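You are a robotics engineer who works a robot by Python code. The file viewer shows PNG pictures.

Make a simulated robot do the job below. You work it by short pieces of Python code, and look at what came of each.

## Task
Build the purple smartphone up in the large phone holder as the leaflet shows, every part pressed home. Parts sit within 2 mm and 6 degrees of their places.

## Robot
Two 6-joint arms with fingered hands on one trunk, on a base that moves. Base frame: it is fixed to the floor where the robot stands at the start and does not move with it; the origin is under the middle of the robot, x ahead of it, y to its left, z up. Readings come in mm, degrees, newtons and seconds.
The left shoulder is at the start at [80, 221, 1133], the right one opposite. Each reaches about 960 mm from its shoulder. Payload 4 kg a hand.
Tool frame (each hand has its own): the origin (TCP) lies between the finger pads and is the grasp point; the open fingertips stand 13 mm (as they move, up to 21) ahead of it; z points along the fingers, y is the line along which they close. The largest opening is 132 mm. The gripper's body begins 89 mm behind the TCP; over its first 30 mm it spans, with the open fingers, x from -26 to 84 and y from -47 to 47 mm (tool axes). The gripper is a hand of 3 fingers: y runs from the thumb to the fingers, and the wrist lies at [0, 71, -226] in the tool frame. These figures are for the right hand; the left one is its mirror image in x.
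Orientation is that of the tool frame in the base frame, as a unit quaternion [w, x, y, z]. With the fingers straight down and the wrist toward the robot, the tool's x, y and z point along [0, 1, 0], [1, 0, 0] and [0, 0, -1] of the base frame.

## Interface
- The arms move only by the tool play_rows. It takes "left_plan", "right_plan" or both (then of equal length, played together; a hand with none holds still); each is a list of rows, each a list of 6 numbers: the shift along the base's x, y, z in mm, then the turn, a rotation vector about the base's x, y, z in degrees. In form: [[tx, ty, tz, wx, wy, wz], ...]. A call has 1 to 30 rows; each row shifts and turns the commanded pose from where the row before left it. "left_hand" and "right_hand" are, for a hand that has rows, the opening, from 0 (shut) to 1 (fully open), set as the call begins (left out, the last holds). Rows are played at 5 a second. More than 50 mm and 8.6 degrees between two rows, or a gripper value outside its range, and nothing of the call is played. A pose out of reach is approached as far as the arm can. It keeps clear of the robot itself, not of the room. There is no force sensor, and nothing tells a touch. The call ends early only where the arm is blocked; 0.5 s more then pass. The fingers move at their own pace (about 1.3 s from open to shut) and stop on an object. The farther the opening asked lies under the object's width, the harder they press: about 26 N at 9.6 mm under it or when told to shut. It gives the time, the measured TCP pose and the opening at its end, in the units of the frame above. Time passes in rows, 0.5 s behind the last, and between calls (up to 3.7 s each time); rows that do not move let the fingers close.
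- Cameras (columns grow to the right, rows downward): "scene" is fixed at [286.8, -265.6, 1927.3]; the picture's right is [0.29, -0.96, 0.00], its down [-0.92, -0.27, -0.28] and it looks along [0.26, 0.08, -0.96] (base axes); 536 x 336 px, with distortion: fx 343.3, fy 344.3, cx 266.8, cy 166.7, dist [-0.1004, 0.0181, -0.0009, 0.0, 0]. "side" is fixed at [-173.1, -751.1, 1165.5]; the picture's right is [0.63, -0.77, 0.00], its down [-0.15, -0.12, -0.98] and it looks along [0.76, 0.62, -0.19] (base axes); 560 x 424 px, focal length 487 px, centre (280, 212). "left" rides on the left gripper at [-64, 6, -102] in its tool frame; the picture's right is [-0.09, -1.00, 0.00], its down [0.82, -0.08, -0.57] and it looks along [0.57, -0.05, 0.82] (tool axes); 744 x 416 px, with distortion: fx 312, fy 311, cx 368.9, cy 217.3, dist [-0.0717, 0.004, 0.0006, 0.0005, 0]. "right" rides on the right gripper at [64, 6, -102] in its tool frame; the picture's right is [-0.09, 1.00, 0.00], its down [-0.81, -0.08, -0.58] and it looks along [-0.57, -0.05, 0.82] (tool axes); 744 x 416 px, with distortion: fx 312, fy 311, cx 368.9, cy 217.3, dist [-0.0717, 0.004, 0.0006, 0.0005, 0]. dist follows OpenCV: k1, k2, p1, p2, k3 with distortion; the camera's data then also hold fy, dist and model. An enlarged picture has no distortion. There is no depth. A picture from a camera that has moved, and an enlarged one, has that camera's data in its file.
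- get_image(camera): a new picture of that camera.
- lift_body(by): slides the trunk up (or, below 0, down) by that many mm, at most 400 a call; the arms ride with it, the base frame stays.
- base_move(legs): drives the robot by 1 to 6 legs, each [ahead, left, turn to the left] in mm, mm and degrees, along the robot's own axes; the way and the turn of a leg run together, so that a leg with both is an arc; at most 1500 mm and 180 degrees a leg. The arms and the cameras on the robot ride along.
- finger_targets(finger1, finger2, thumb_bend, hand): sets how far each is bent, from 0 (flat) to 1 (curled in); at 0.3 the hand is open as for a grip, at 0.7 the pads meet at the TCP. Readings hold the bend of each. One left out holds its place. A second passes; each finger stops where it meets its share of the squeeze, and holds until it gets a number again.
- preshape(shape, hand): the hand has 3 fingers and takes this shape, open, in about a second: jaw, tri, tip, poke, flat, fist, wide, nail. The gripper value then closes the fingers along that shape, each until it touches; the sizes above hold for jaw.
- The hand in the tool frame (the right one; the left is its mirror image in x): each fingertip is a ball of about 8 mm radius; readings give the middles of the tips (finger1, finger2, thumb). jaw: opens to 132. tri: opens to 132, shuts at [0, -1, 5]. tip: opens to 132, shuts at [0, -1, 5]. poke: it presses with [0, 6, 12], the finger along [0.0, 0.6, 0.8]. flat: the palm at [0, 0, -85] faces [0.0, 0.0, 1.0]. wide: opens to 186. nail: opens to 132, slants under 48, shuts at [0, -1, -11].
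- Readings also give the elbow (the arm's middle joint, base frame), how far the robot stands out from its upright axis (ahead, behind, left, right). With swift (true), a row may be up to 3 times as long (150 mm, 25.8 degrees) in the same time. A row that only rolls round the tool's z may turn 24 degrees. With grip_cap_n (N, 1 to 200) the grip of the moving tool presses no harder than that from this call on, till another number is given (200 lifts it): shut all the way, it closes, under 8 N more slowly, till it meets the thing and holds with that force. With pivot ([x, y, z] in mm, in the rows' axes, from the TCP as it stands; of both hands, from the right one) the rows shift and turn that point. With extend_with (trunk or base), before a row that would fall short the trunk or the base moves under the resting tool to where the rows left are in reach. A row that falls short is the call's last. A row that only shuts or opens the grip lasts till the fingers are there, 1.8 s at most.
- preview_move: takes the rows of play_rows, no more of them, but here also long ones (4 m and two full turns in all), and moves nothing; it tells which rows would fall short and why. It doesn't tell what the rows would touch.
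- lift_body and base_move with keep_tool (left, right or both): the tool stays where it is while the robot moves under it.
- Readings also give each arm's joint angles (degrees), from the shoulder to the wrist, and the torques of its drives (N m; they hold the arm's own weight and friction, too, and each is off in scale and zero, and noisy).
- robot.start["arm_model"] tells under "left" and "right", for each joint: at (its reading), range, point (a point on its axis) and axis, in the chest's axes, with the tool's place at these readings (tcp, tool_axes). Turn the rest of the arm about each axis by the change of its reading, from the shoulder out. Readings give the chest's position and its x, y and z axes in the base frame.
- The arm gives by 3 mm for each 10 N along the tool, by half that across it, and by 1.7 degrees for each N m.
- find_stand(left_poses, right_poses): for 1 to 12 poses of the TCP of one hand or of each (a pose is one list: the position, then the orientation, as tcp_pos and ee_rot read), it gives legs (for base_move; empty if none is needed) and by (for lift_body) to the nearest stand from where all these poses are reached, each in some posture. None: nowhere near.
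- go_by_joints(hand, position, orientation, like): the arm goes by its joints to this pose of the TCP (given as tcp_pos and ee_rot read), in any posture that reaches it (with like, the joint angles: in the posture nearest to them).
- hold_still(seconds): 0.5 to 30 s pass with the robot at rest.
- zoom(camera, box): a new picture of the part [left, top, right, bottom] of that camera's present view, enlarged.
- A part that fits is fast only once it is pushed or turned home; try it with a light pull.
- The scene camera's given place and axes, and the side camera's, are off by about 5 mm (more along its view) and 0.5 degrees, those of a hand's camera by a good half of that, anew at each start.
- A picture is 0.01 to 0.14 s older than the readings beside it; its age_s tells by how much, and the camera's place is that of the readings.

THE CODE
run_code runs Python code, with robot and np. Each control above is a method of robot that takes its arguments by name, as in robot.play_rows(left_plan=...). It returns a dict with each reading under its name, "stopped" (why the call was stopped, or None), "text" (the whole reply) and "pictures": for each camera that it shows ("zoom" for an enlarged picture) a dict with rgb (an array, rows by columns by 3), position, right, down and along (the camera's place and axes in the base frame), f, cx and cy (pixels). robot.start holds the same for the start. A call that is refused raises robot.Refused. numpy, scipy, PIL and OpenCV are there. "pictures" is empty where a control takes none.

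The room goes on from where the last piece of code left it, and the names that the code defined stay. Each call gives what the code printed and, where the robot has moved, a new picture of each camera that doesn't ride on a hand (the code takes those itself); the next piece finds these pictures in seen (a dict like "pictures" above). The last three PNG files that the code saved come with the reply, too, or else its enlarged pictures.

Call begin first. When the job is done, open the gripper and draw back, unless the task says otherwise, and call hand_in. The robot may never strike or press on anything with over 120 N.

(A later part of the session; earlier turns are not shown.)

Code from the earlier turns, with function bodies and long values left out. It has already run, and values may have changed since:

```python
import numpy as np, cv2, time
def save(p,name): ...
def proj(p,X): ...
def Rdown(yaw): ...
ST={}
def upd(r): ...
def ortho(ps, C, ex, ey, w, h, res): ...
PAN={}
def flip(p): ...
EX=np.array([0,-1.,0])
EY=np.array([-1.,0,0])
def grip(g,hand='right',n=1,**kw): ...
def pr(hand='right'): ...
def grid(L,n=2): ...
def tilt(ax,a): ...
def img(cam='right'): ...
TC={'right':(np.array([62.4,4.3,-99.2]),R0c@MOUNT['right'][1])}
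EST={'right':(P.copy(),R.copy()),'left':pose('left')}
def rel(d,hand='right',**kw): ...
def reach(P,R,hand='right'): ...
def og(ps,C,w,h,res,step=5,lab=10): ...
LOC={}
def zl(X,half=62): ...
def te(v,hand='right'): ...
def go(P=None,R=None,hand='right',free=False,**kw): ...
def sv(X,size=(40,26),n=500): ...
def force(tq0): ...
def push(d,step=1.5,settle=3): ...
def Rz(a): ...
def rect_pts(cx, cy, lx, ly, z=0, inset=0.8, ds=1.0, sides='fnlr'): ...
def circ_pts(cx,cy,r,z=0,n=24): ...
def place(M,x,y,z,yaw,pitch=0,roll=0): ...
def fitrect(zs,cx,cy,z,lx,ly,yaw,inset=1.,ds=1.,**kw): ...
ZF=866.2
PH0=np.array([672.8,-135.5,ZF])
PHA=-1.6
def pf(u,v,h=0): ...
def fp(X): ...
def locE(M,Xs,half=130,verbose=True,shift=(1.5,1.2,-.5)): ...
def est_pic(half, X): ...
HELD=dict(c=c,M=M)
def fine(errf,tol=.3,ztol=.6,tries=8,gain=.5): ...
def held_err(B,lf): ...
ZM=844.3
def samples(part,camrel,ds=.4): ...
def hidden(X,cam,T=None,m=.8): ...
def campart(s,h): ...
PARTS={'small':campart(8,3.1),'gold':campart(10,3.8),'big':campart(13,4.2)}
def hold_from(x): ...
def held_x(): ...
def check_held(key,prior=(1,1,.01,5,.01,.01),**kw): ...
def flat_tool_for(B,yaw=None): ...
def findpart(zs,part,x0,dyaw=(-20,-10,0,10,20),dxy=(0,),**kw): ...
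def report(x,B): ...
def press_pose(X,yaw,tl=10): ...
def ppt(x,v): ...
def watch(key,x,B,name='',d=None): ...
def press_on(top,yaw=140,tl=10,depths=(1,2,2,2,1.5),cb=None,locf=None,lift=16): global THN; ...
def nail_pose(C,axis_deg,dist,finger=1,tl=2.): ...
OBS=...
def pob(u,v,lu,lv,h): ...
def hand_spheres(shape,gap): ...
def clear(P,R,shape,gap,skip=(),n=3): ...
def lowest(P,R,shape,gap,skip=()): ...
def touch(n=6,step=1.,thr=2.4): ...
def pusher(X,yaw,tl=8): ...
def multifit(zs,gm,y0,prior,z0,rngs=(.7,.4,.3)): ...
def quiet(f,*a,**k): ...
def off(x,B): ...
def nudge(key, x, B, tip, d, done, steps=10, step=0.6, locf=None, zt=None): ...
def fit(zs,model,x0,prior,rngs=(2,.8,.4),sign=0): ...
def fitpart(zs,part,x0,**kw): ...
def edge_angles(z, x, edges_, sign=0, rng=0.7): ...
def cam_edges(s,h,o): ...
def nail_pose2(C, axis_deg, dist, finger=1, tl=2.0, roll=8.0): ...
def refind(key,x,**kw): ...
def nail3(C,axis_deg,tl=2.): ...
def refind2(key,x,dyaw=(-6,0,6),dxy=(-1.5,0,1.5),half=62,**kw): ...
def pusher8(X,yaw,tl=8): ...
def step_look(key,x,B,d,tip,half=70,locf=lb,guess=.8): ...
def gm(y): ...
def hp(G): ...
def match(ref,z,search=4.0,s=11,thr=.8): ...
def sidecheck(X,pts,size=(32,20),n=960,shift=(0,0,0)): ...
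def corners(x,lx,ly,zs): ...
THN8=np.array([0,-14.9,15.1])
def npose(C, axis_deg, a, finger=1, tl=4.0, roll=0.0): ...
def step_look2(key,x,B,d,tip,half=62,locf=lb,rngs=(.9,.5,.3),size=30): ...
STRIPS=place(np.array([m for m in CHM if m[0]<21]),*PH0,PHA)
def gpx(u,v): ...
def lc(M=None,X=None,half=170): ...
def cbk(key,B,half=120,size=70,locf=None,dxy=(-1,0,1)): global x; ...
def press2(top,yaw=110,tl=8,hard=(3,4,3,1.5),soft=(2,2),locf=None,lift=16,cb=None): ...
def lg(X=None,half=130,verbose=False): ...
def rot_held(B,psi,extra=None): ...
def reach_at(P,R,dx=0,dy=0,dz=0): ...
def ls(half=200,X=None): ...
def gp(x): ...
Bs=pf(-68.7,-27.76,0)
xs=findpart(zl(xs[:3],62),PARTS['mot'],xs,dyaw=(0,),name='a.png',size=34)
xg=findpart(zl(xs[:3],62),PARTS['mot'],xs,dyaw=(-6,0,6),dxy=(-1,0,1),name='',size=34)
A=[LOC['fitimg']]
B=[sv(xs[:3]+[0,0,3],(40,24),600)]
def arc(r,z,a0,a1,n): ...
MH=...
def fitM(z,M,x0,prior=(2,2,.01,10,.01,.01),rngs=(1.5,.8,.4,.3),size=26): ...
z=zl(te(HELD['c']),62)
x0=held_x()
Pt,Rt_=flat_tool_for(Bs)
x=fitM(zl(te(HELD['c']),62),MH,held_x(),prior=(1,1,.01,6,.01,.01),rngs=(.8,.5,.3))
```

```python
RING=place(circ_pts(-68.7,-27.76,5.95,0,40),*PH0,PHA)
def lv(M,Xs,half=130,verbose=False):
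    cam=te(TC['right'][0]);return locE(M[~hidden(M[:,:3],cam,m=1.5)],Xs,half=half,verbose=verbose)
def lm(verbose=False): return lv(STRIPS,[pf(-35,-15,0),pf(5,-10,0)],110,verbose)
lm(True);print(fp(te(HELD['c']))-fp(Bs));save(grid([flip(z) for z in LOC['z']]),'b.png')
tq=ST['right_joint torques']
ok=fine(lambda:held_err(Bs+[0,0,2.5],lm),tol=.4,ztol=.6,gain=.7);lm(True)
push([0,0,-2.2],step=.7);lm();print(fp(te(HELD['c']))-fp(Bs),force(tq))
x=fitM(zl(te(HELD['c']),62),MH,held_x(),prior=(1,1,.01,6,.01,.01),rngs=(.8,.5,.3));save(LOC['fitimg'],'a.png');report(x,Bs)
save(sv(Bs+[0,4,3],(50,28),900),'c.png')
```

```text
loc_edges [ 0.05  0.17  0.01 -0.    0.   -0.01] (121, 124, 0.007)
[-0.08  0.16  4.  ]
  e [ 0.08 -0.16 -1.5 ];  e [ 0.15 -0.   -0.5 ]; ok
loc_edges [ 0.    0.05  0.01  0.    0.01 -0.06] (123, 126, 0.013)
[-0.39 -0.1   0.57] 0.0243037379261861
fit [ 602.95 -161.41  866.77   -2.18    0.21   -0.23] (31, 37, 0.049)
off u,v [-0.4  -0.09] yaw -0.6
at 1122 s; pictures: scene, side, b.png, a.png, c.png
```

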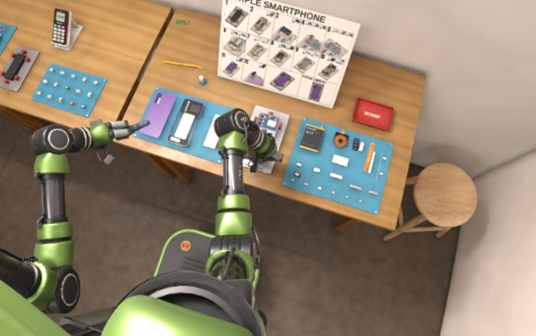

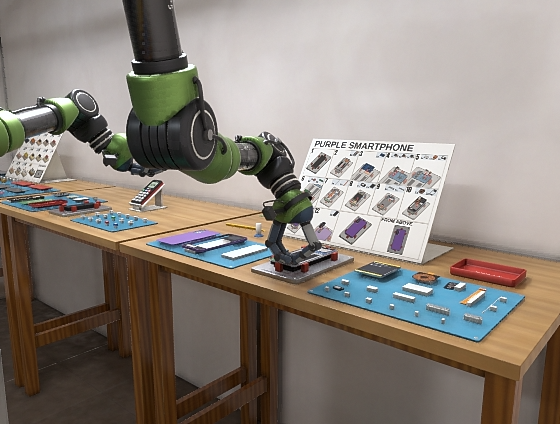

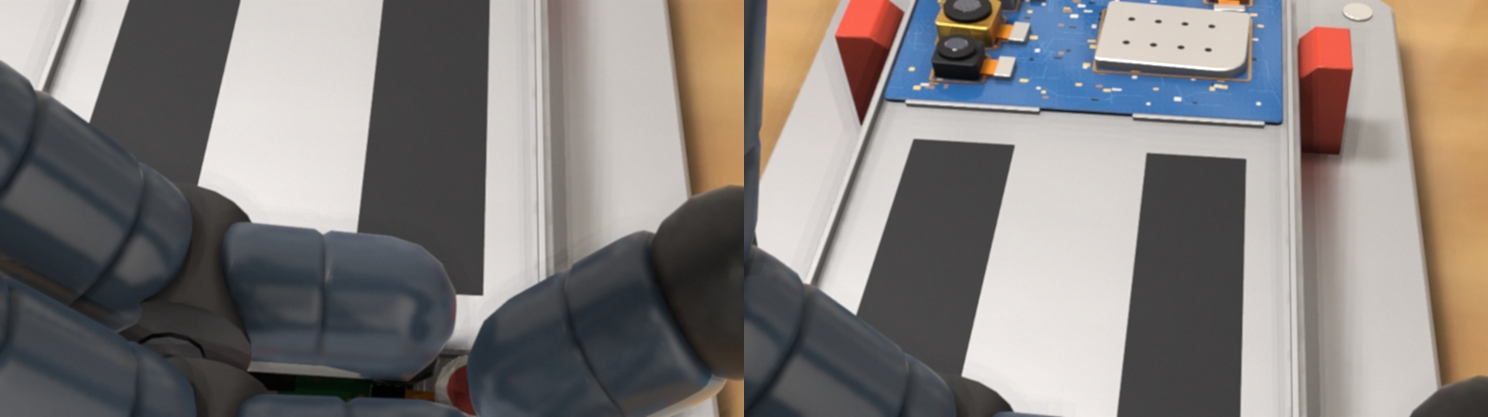

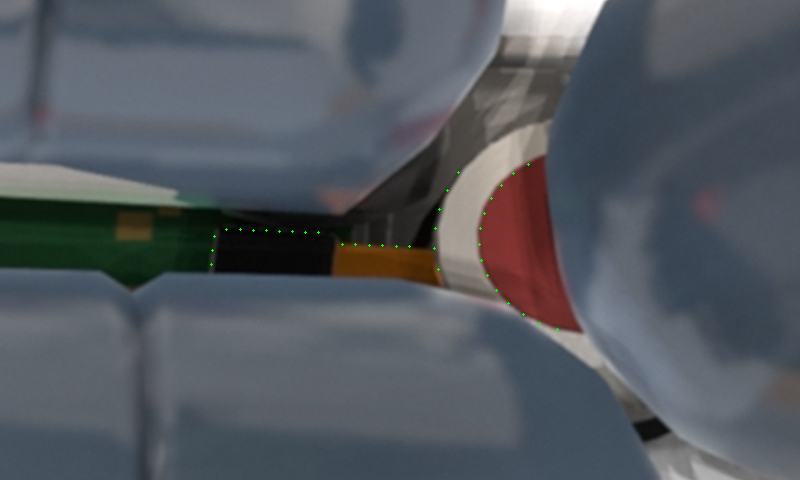

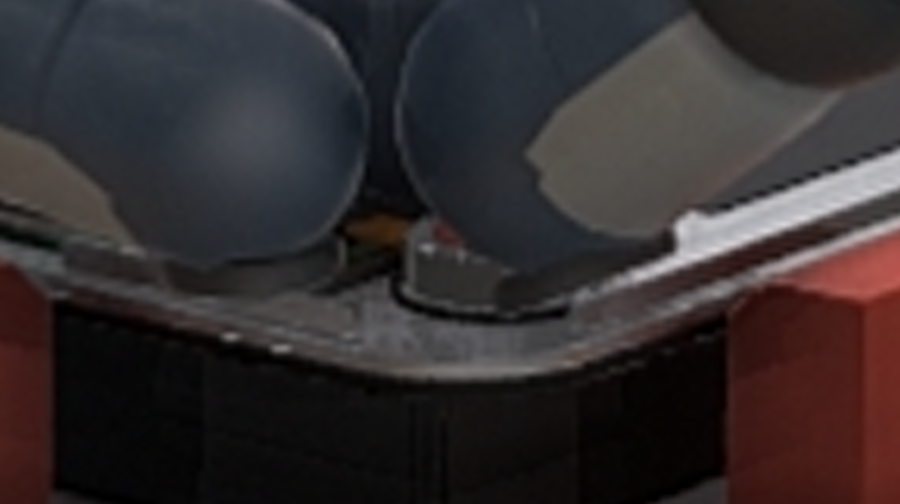

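```python
push([.2,0,-1.4],step=.7);lm();print(fp(te(HELD['c']))-fp(Bs),force(tq))
x=fitM(zl(te(HELD['c']),62),MH,held_x(),prior=(1,1,.01,6,.01,.01),rngs=(.8,.5,.3));report(x,Bs)
grip(.05,n=4);pr();push([0,0,9],step=2);rel([0,0,12],step=4);grip(.35);lm(True)
x=findpart(zl(Bs,62),PARTS['mot'],np.r_[Bs,PHA],dyaw=(-14,-7,0,7,14),dxy=(-1,0,1),name='a.png',size=36);report(x,Bs)
```

```text
[ 0.15  0.01 -0.01] 0.6315498424964143
fit [ 603.54 -161.29  866.19   -2.07    0.27   -0.24] (34, 37, 0.047)
off u,v [0.19 0.05] yaw -0.5
[598.1, -160.9, 865.9] 7.3 nail [0.74, 0.73, 0.55] [[12.0, 8.9, -12.1], [-11.5, 12.5, -11.2], [-0.4, -11.5, -12.2]]
loc_edges [ 0.01  0.14 -0.78  0.01  0.02 -0.01] (134, 134, 0.01)
fit [ 603.19 -161.32  866.2    -2.45    0.     -0.  ] (106, 114, 0.047)
off u,v [-0.16  0.  ] yaw -0.9
at 1129 s; pictures: scene, side, a.png
```

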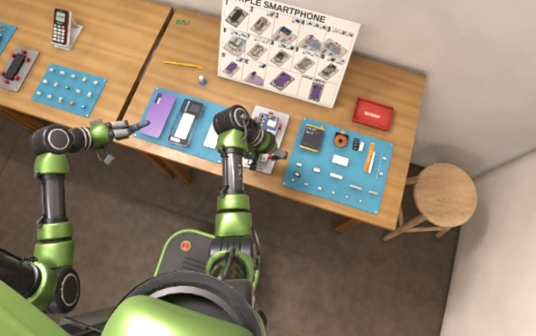

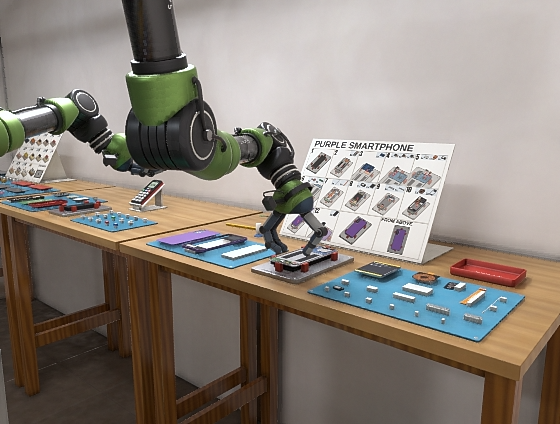

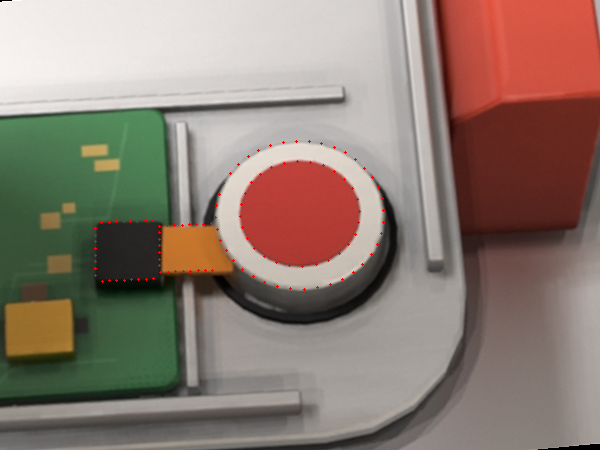

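```python
rel([0,0,14],step=7);upd(robot.preshape(shape='jaw',hand='right'))
top=np.r_[x[:2],ZF+2.85];THN=THN8;Pp,Rp=press_pose(top,105,8);print(clear(Pp,Rp,'jaw',10.6,skip=('mot',)),reach(Pp,Rp)[0])
go(Pp+[0,0,14],Rp,step=8,right_hand=.08)
press2(top,105,8,hard=(2,2,2),soft=None,locf=lm,lift=20);grip(.35);lm()
x=findpart(zl(Bs,62),PARTS['mot'],x,dyaw=(0,),dxy=(-1,0,1),name='c.png',size=36);report(x,Bs);XM=x.copy();OBS['mot']=(x[0],x[1],9,9,PHA,ZF+2.8);OBS['mot_c']=pob(-70.5,-17.5,4,4,2.3)
go([640,-300,925],Rdown(90),right_hand=.8)
for P_ in ([690,-510,900],[740,-510,900],[700,-533,860],[712,-494,860]): print(reach(P_,Rdown(88))[0])
go([700,-510,905],Rdown(88));p=img();z=est_pic(200,[700,-512,846])
save(og([z],[700,-512,845],76,130,.13),'a.png');save(sv([705,-515,846],(130,50),1200),'b.png')
```

```text
[(2.9, 'floor', 'thn'), (3.1, 'usb', 'f2n'), (3.8, 'cl6', 'f1n')] 21.95126305573494
2.3 4.9 7.8 
fit [ 603.27 -161.32  866.2    -2.5     0.     -0.  ] (106, 114, 0.052)
off u,v [-0.08  0.01] yaw -0.9
38.79949212179686
18.062877690455103
17.97887163017699
20.536554200176212
at 1148 s; pictures: scene, side, c.png, a.png, b.png
```

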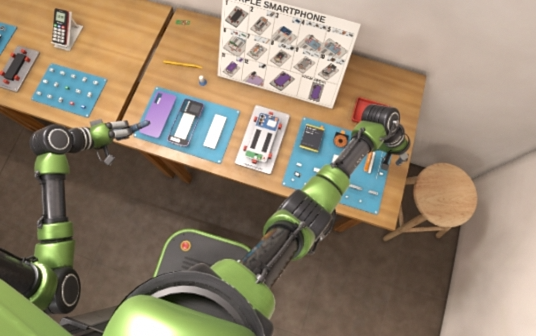

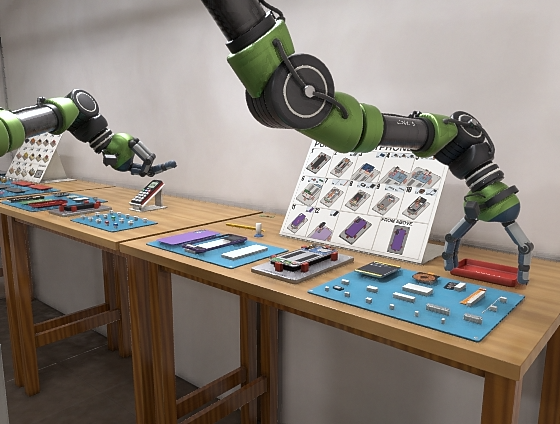

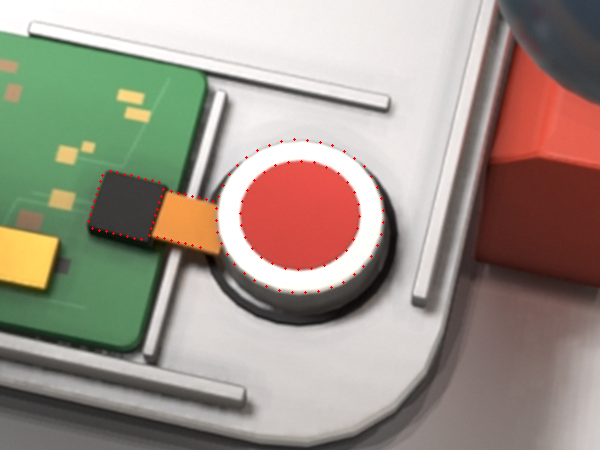

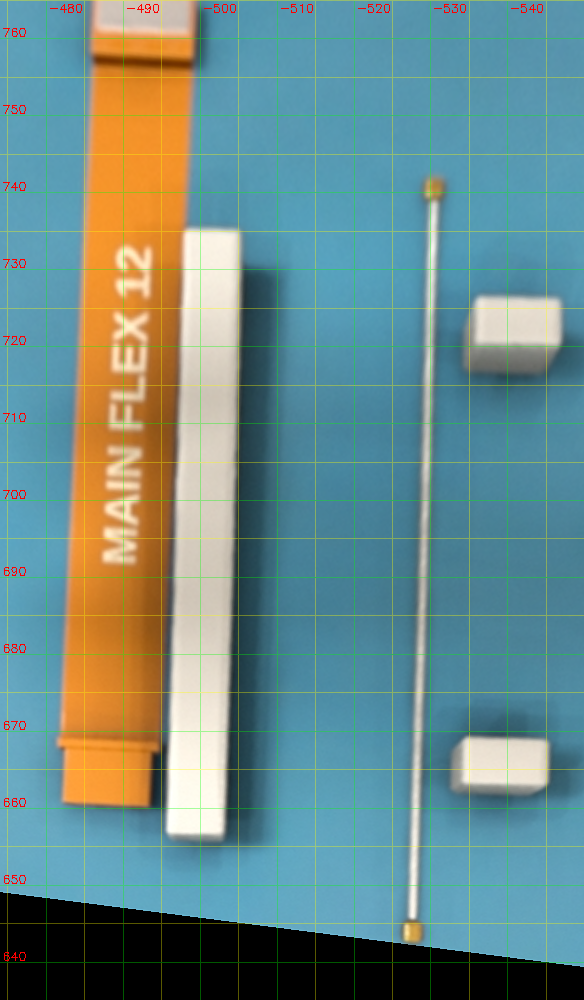

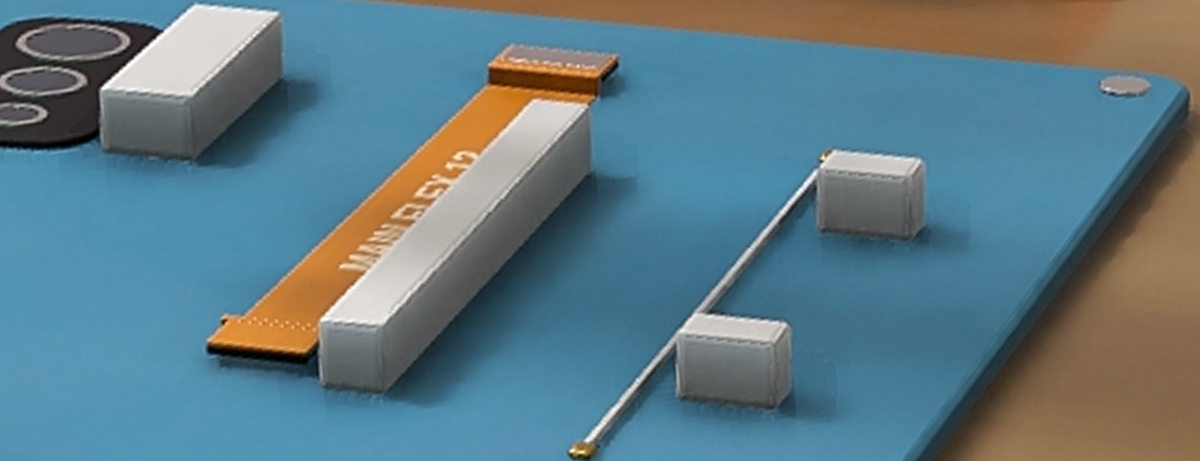

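```python
def crop(i,box,k=3):
    im=PAN[i][box[1]:box[3],box[0]:box[2]];im=cv2.resize(im,None,fx=k,fy=k,interpolation=cv2.INTER_CUBIC).copy()
    for gx in range((box[0]//50+1)*50,box[2],50):
        cv2.line(im,((gx-box[0])*k+k//2,0),((gx-box[0])*k+k//2,12),(0,0,255),1);cv2.putText(im,str(gx),((gx-box[0])*k+4,22),0,.45,(0,0,255),1)
    for gy in range((box[1]//50+1)*50,box[3],50):
        cv2.line(im,(0,(gy-box[1])*k+k//2),(12,(gy-box[1])*k+k//2),(0,0,255),1);cv2.putText(im,str(gy),(14,(gy-box[1])*k+4),0,.45,(0,0,255),1)
    return im
save(crop(7,(170,310,610,750)),'a.png');save(crop(8,(190,320,630,750)),'b.png');save(crop(9,(215,330,655,760)),'c.png')
```

```text
at 1148 s; pictures: a.png, b.png, c.png
```

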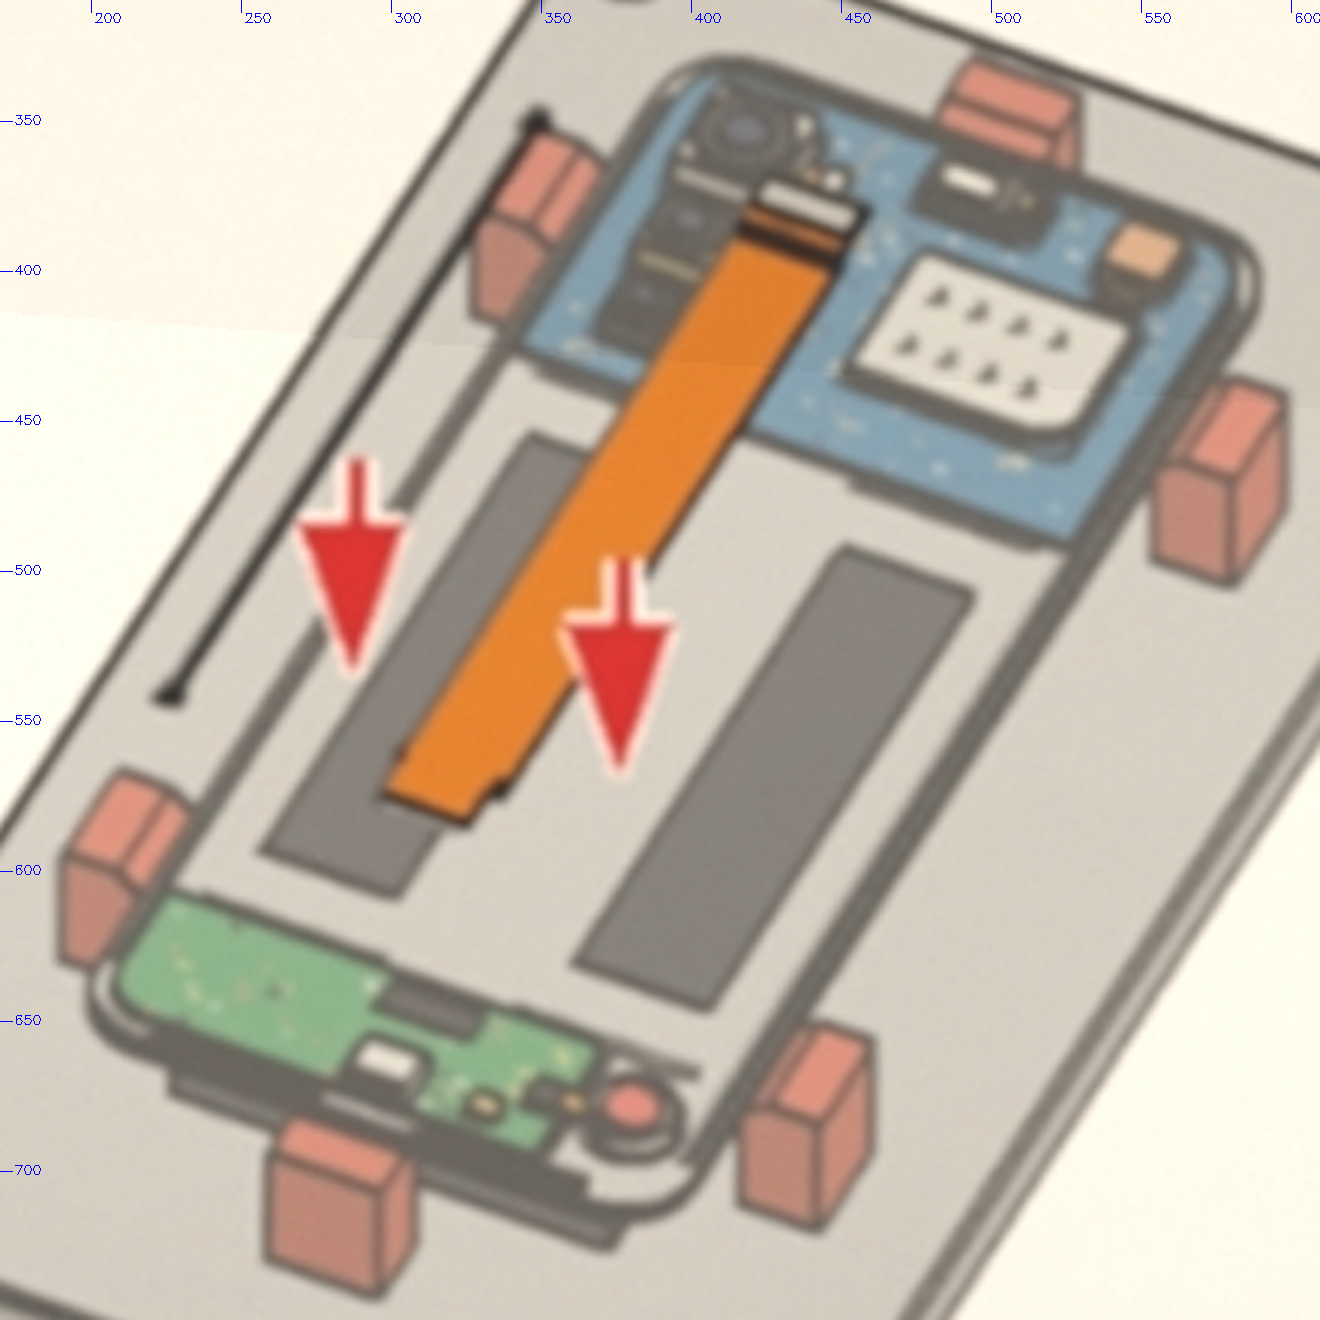

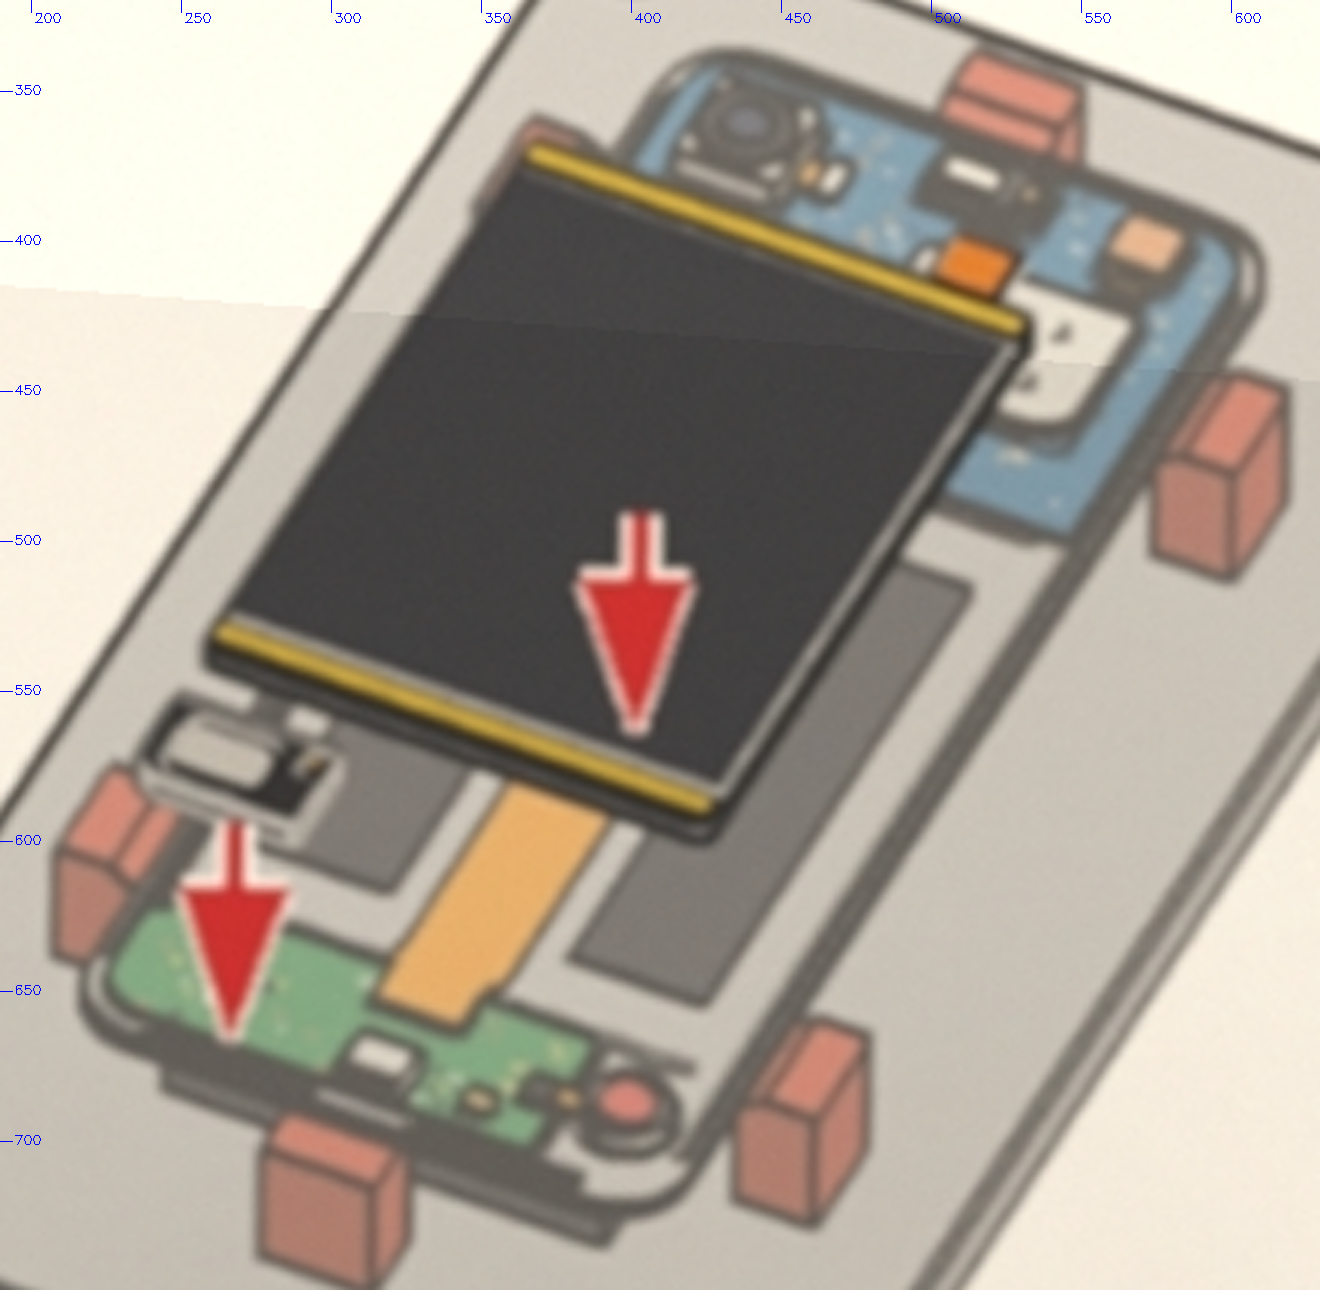

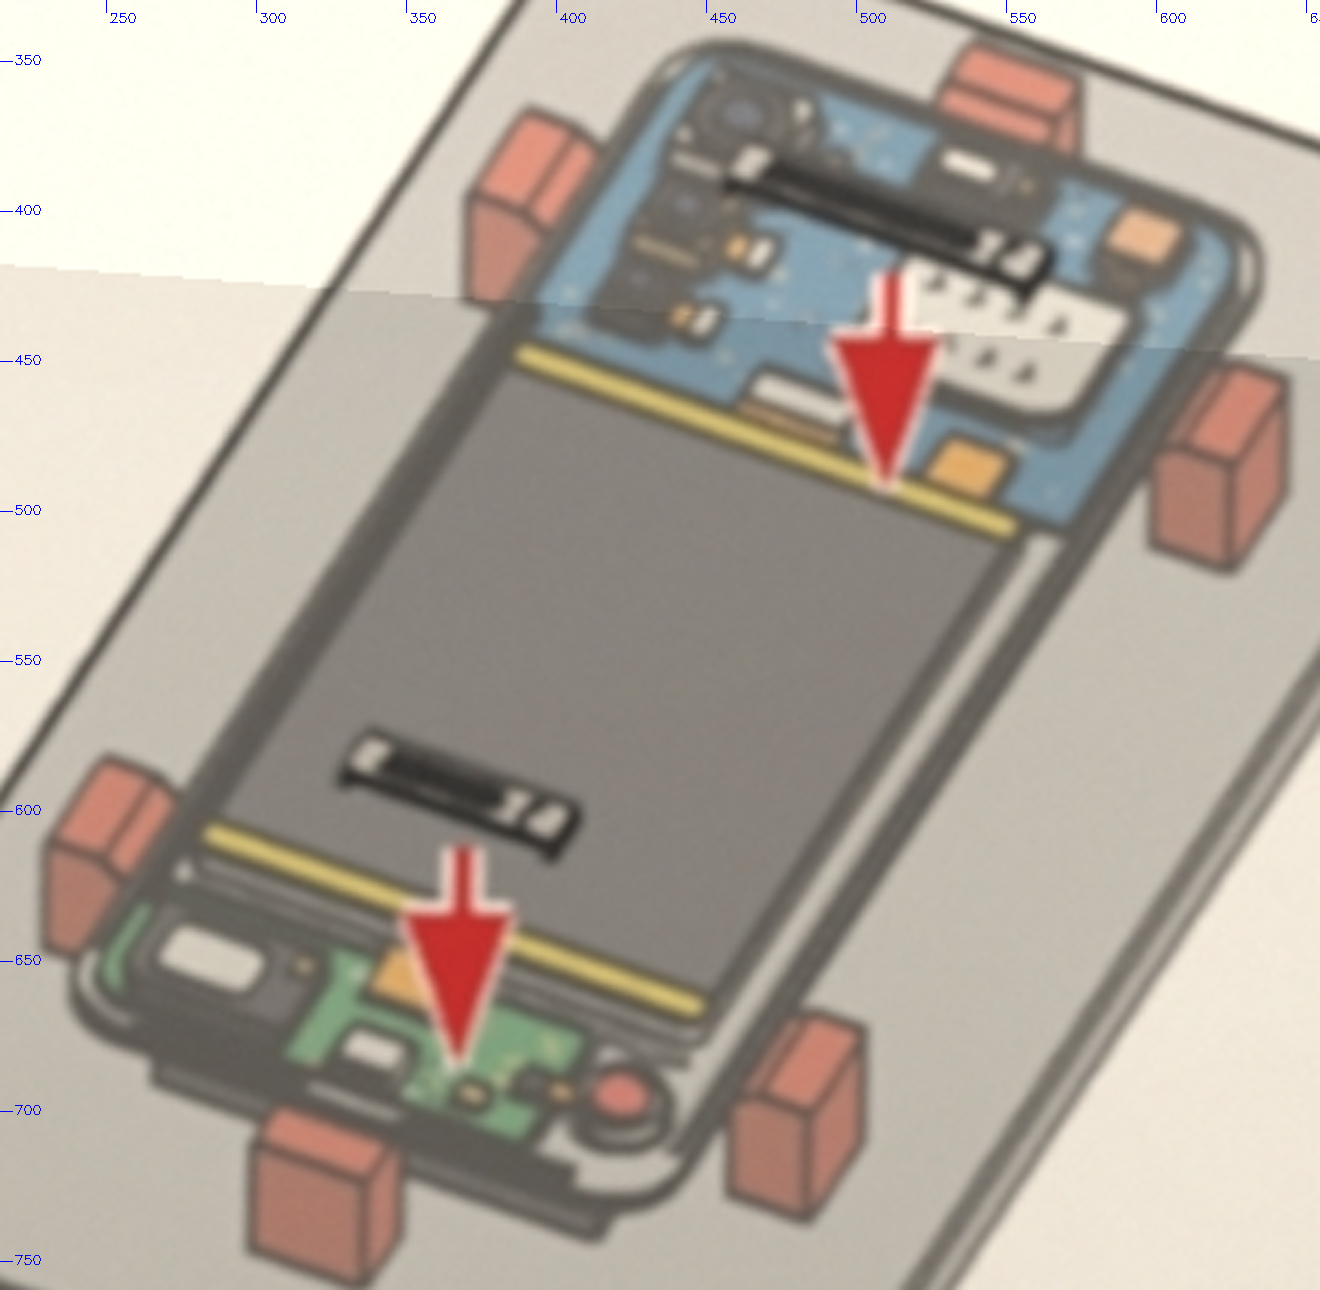

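```python
go([745,-470,905],Rdown(88));z=est_pic(230,[742,-465,846])
save(og([z],[742,-465,845.3],130,90,.11),'a.png')
save(np.vstack([sv([762,-492,846],(36,14),1000),sv([663,-488,845],(36,14),1000)]),'b.png')
save(np.vstack([sv([645,-527,845],(24,9),1000),sv([690,-529,845],(24,9),1000)]),'c.png')
```

```text
at 1151 s; pictures: scene, side, a.png, b.png, c.png
```

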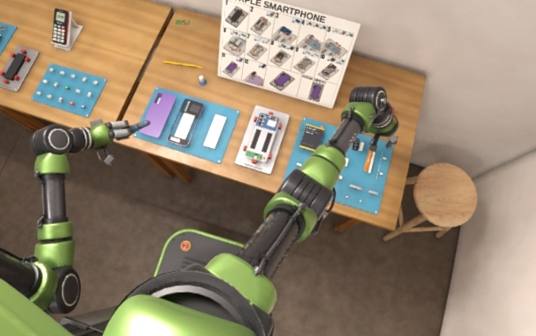

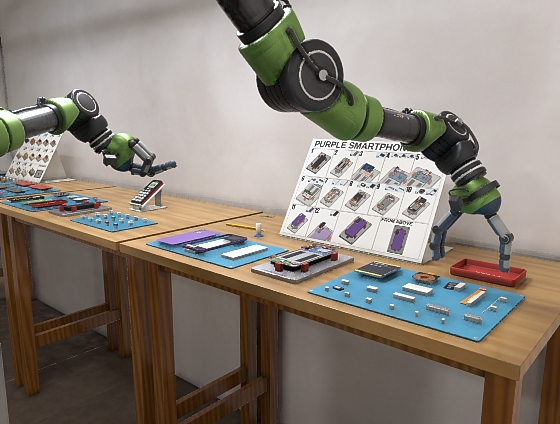

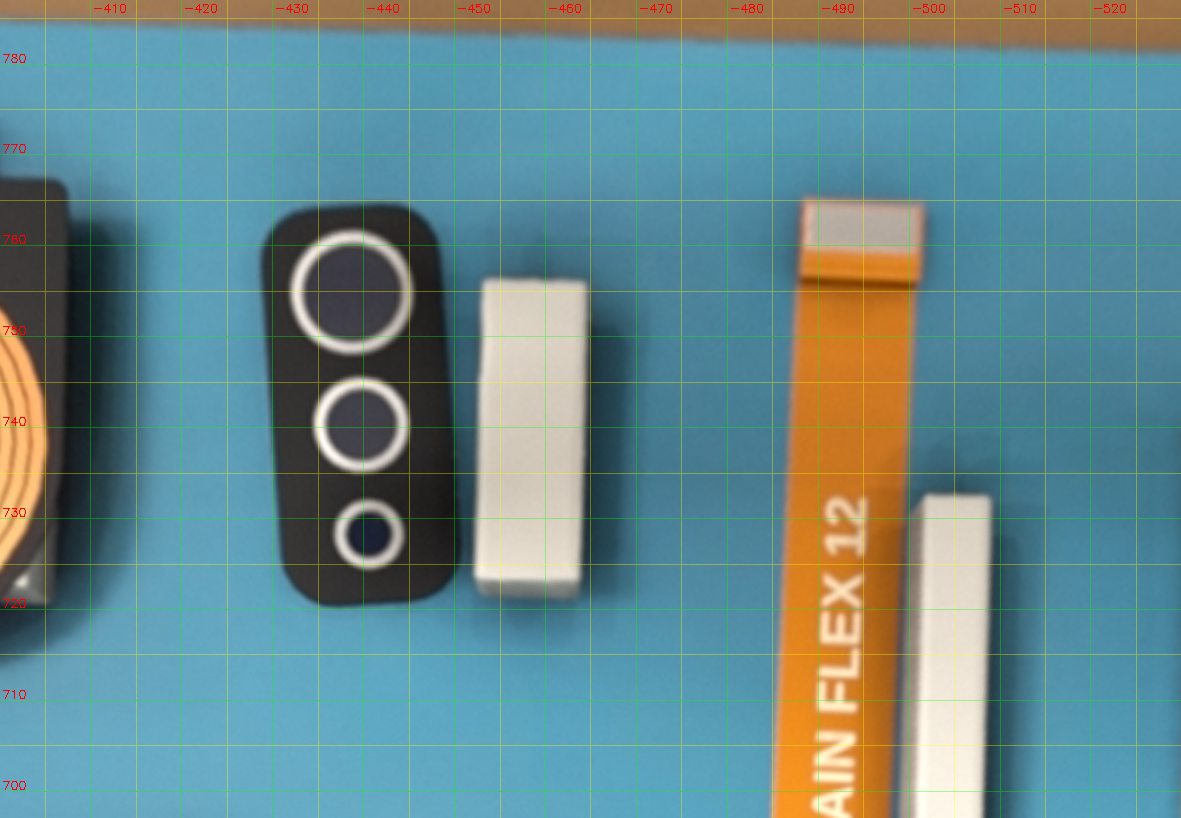

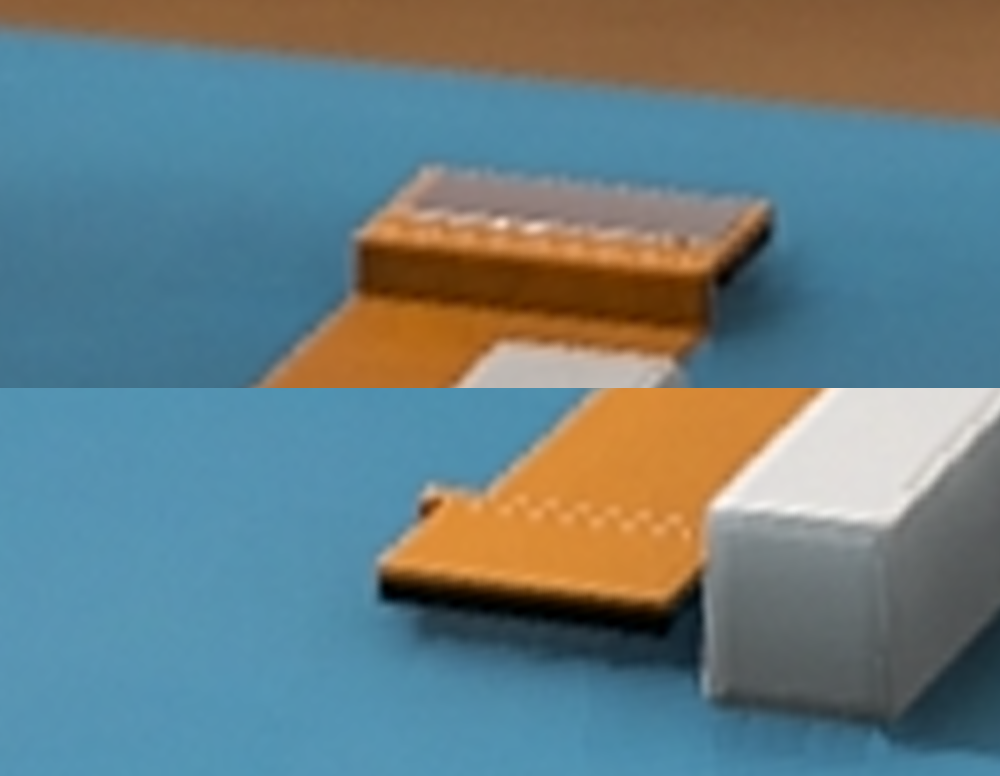

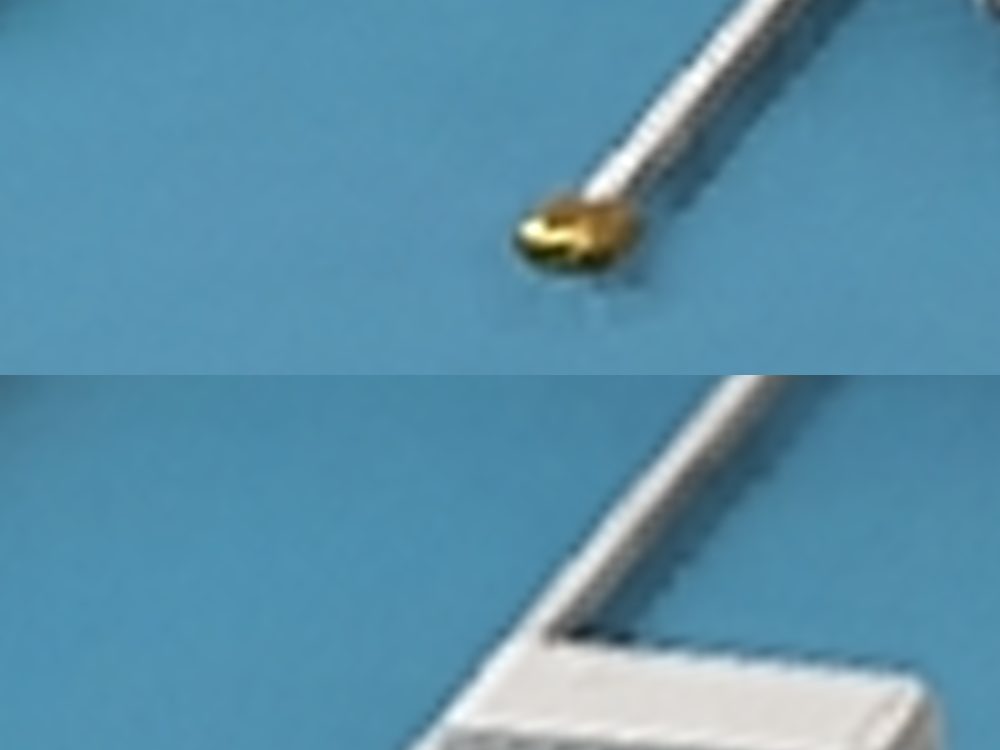

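```python
OBS.update(p_lens=(738,-458,33,11.3,-1.6,852.3),p_flex=(693.5,-502.5,75,7.2,-1.6,852.3),p_cx1=(719.5,-540.5,6,11,-1.6,852.3),p_cx2=(665,-538.5,6,11,-1.6,852.3),lens=(742.3,-439.3,44,20,3.5,846.3),flex=(712,-492,105,13,-2.3,845))
upd(robot.preshape(shape='nail',hand='right'));grip(.5)
go([685,-529,880],Rdown(88));zc=est_pic(62,[644,-527.5,845]);zd=zl([740,-530,845],62);zm=zl([692,-529,845],62)
save(np.hstack([og([zc],[644,-528.5,845.4],12,10,.02,1,2),og([zd],[740,-531,845.4],12,10,.02,1,2)]),'a.png');save(grid([flip(zc),flip(zd)]),'b.png');pr()
```

```text
[684.6, -527.4, 881.9] 68.6 nail [0.51, 0.51, 0.48] [[11.4, 39.8, 3.4], [-12.5, 39.6, 3.4], [0.3, -39.7, 2.1]]
at 1154 s; pictures: scene, side, a.png, b.png
```

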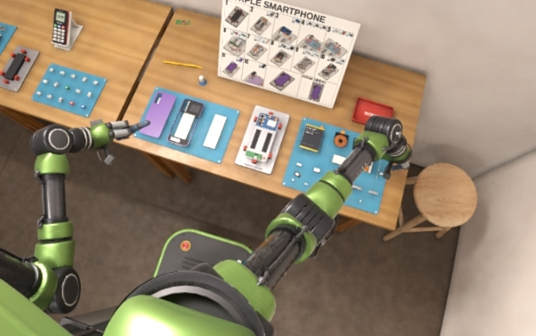

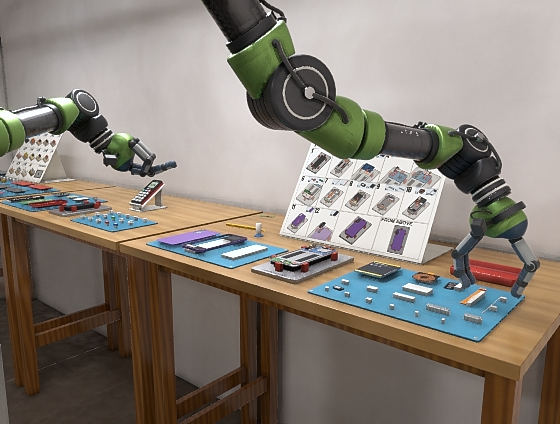

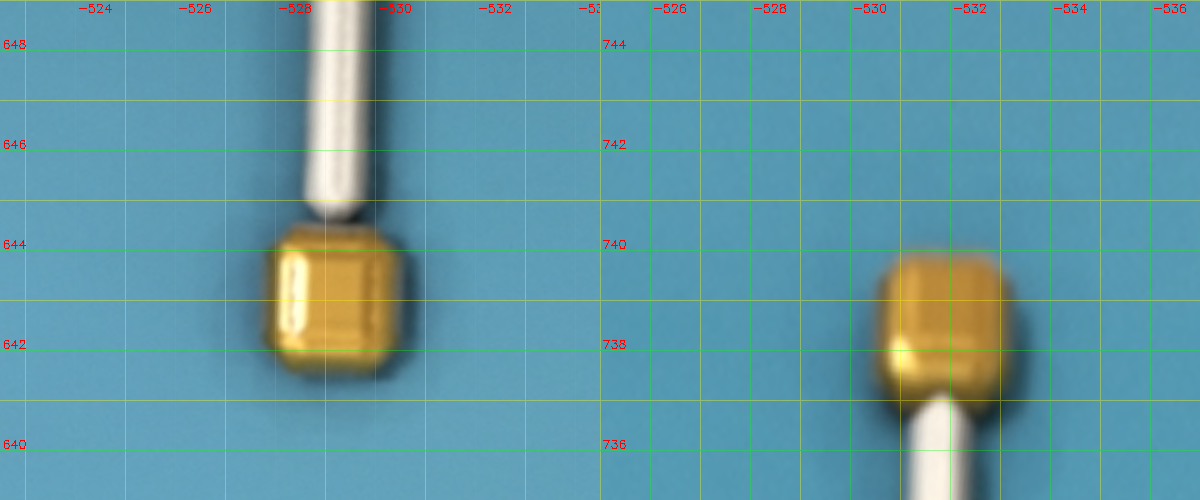

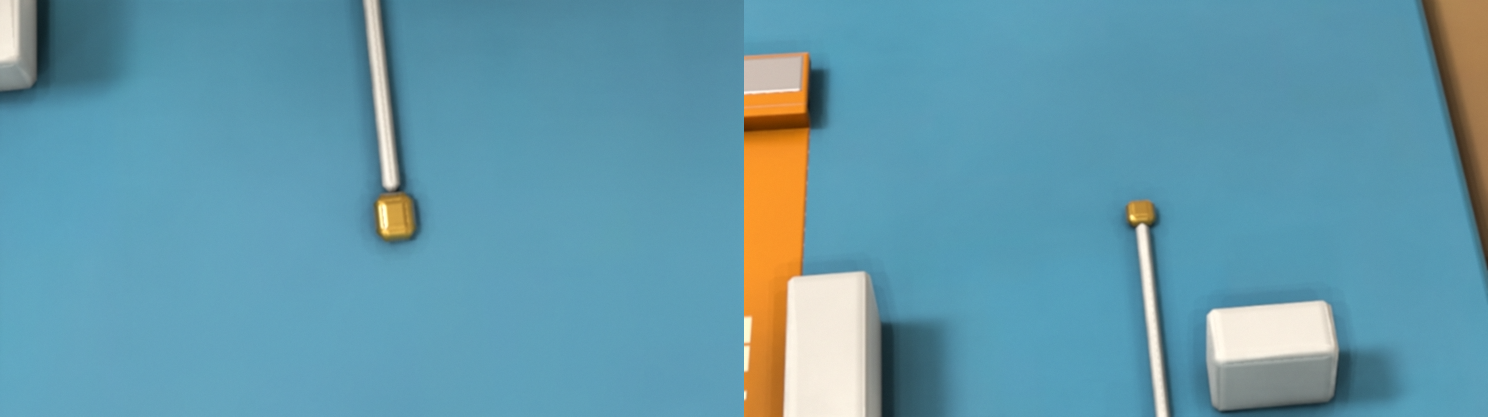

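```python
zs=[zl([665,-538,852],62),zl([719.5,-540,852],62),zl([670,-502,852],75),zl([715,-503,852],75)]
BL={}
for k,(cx,cy,lx,ly),zz in (('p_cx2',(665.3,-540,6,11),zs[:1]),('p_cx1',(719,-541.5,6,11),zs[1:2]),('p_flex',(693,-503,75,7.2),zs[2:])):
    y,info=fitrect(zz,cx,cy,852.0,lx,ly,-1.6,inset=1.2,ds=.7);print(k,y,info);BL[k]=y
save(og(zs+[zm],[692,-522,852],60,90,.09),'a.png')
```

```text
p_cx2 [ 663.94 -539.27   -1.44    5.7    11.32] (35, 38, 0.012)
p_cx1 [ 718.13 -540.81   -1.22    5.58   10.74] (34, 38, 0.023)
p_flex [ 692.16 -502.31   -1.59   74.33    6.85] (218, 222, 0.025)
at 1154 s; pictures: a.png
```

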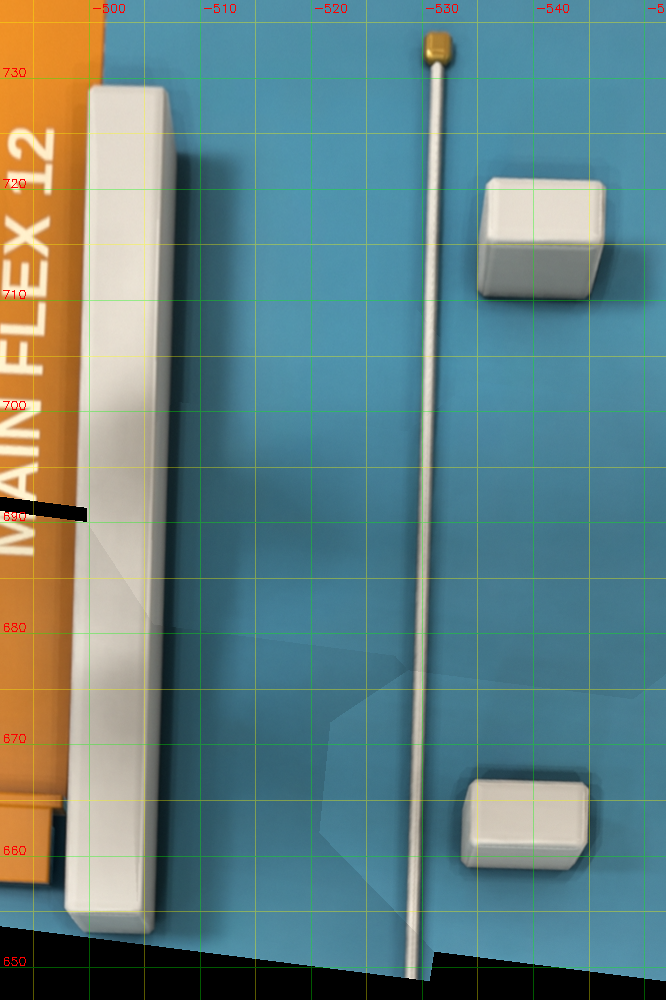

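```python
M0_=np.array([663.94,-539.27,ZM])
def mf(a,b,h=0): return M0_+Rz(-1.6)@np.array([a,b,h],float)
def fm(X): return Rz(1.6)@(np.array(X[:3],float)-M0_)
BLKP=dict(boxes=[tuple(fm(np.r_[BL[k][:2],ZM])[:2])+(BL[k][3] if k=='p_flex' else 5.7,6.9 if k=='p_flex' else 11.2,0.15,7.75,1.2,'fnlr') for k in BL])
for k in BL: OBS[k]=(BL[k][0],BL[k][1],BL[k][3],max(BL[k][4],11.2 if k!='p_flex' else 0),-1.6,852.3)
def lk(verbose=False,Xs=None,half=120):
    cam=te(TC['right'][0]);M=place(samples(BLKP,fm(cam)),*M0_,-1.6);return lv(M,[mf(8,15,5),mf(50,15,5)] if Xs is None else Xs,half,verbose)
PARTS['coax']=dict(h=1.2,boxes=[(0,0,92,1.15,1.0,1.0,1,'lr'),(47.75,0,3,2.7,.6,.6,.6,'flr'),(-47.75,0,3,2.7,.6,.6,.6,'nlr')])
def plug(X,half=62,h=None,r=9):
    z=zl(X,half);res=.05;o=ortho([z],X,EX,EY,2*r,2*r,res).astype(int);mk=((o[...,0]-o[...,2]>45)&(o[...,1]-o[...,2]>25)).astype(np.uint8)
    mk=cv2.morphologyEx(mk,cv2.MORPH_CLOSE,np.ones((15,15),np.uint8));n,lab,st,ce=cv2.connectedComponentsWithStats(mk);LOC['plug']=o.astype(np.uint8)
    if n<2: return None
    i=1+st[1:,4].argmax()
    if st[i,4]<800: return None
    a=st[i,0]+st[i,2]/2;b=st[i,1]+st[i,3]/2;return np.array(X)+EX*(a-r/res)*res+EY*(b-r/res)*res
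lk(True);pn=plug(mf(-21,9.5,.7));pfar=plug(mf(74.6,9.5,.7));print(fm(pn),fm(pfar))
rel([0,0,14]);upd(robot.preshape(shape='jaw',hand='right'));grip(.5);pr()
TN50=np.array([0,-44.0,15.1]);R=Rdown(132)@tilt('x',-8);Xs=mf(17,9.5,1.6);Pp=Xs-R@TN50
print(reach(Pp,R)[0],reach(Pp+[30,0,0],R)[0],[clear(Pp+[d,0,0],R,'jaw',66,n=2) for d in (0,14,24)])
go(Pp+[0,0,12],R,step=8);lk(True);save(flip(LOC['p']),'a.png');save(sv(Xs+[0,0,4],(50,26),900),'b.png')
```

```text
loc_edges [ 0.04  0.09  0.01 -0.   -0.01 -0.  ] (117, 190, 0.035)
[-21.08   9.6    0.7 ] [74.65  9.55  0.7 ]
[684.0, -527.3, 893.1] 65.3 jaw [0.5, 0.5, 0.5] [[12.5, 41.2, 4.7], [-12.3, 41.2, 5.0], [0.0, -42.2, 4.1]]
14.370047719486053 17.086701291190423 [[(6.3, 'p_cx2', 'th'), (11.0, 'brL', 'f1n')], [(13.6, 'p_cx1', 'th'), (15.4, 'p_flex', 'th')], [(4.6, 'p_cx1', 'th'), (15.2, 'p_flex', 'th')]]
loc_edges [ 0.25 -0.65 -0.53  0.    0.   -0.01] (118, 128, 0.043)
at 1160 s; pictures: scene, side, a.png, b.png
```

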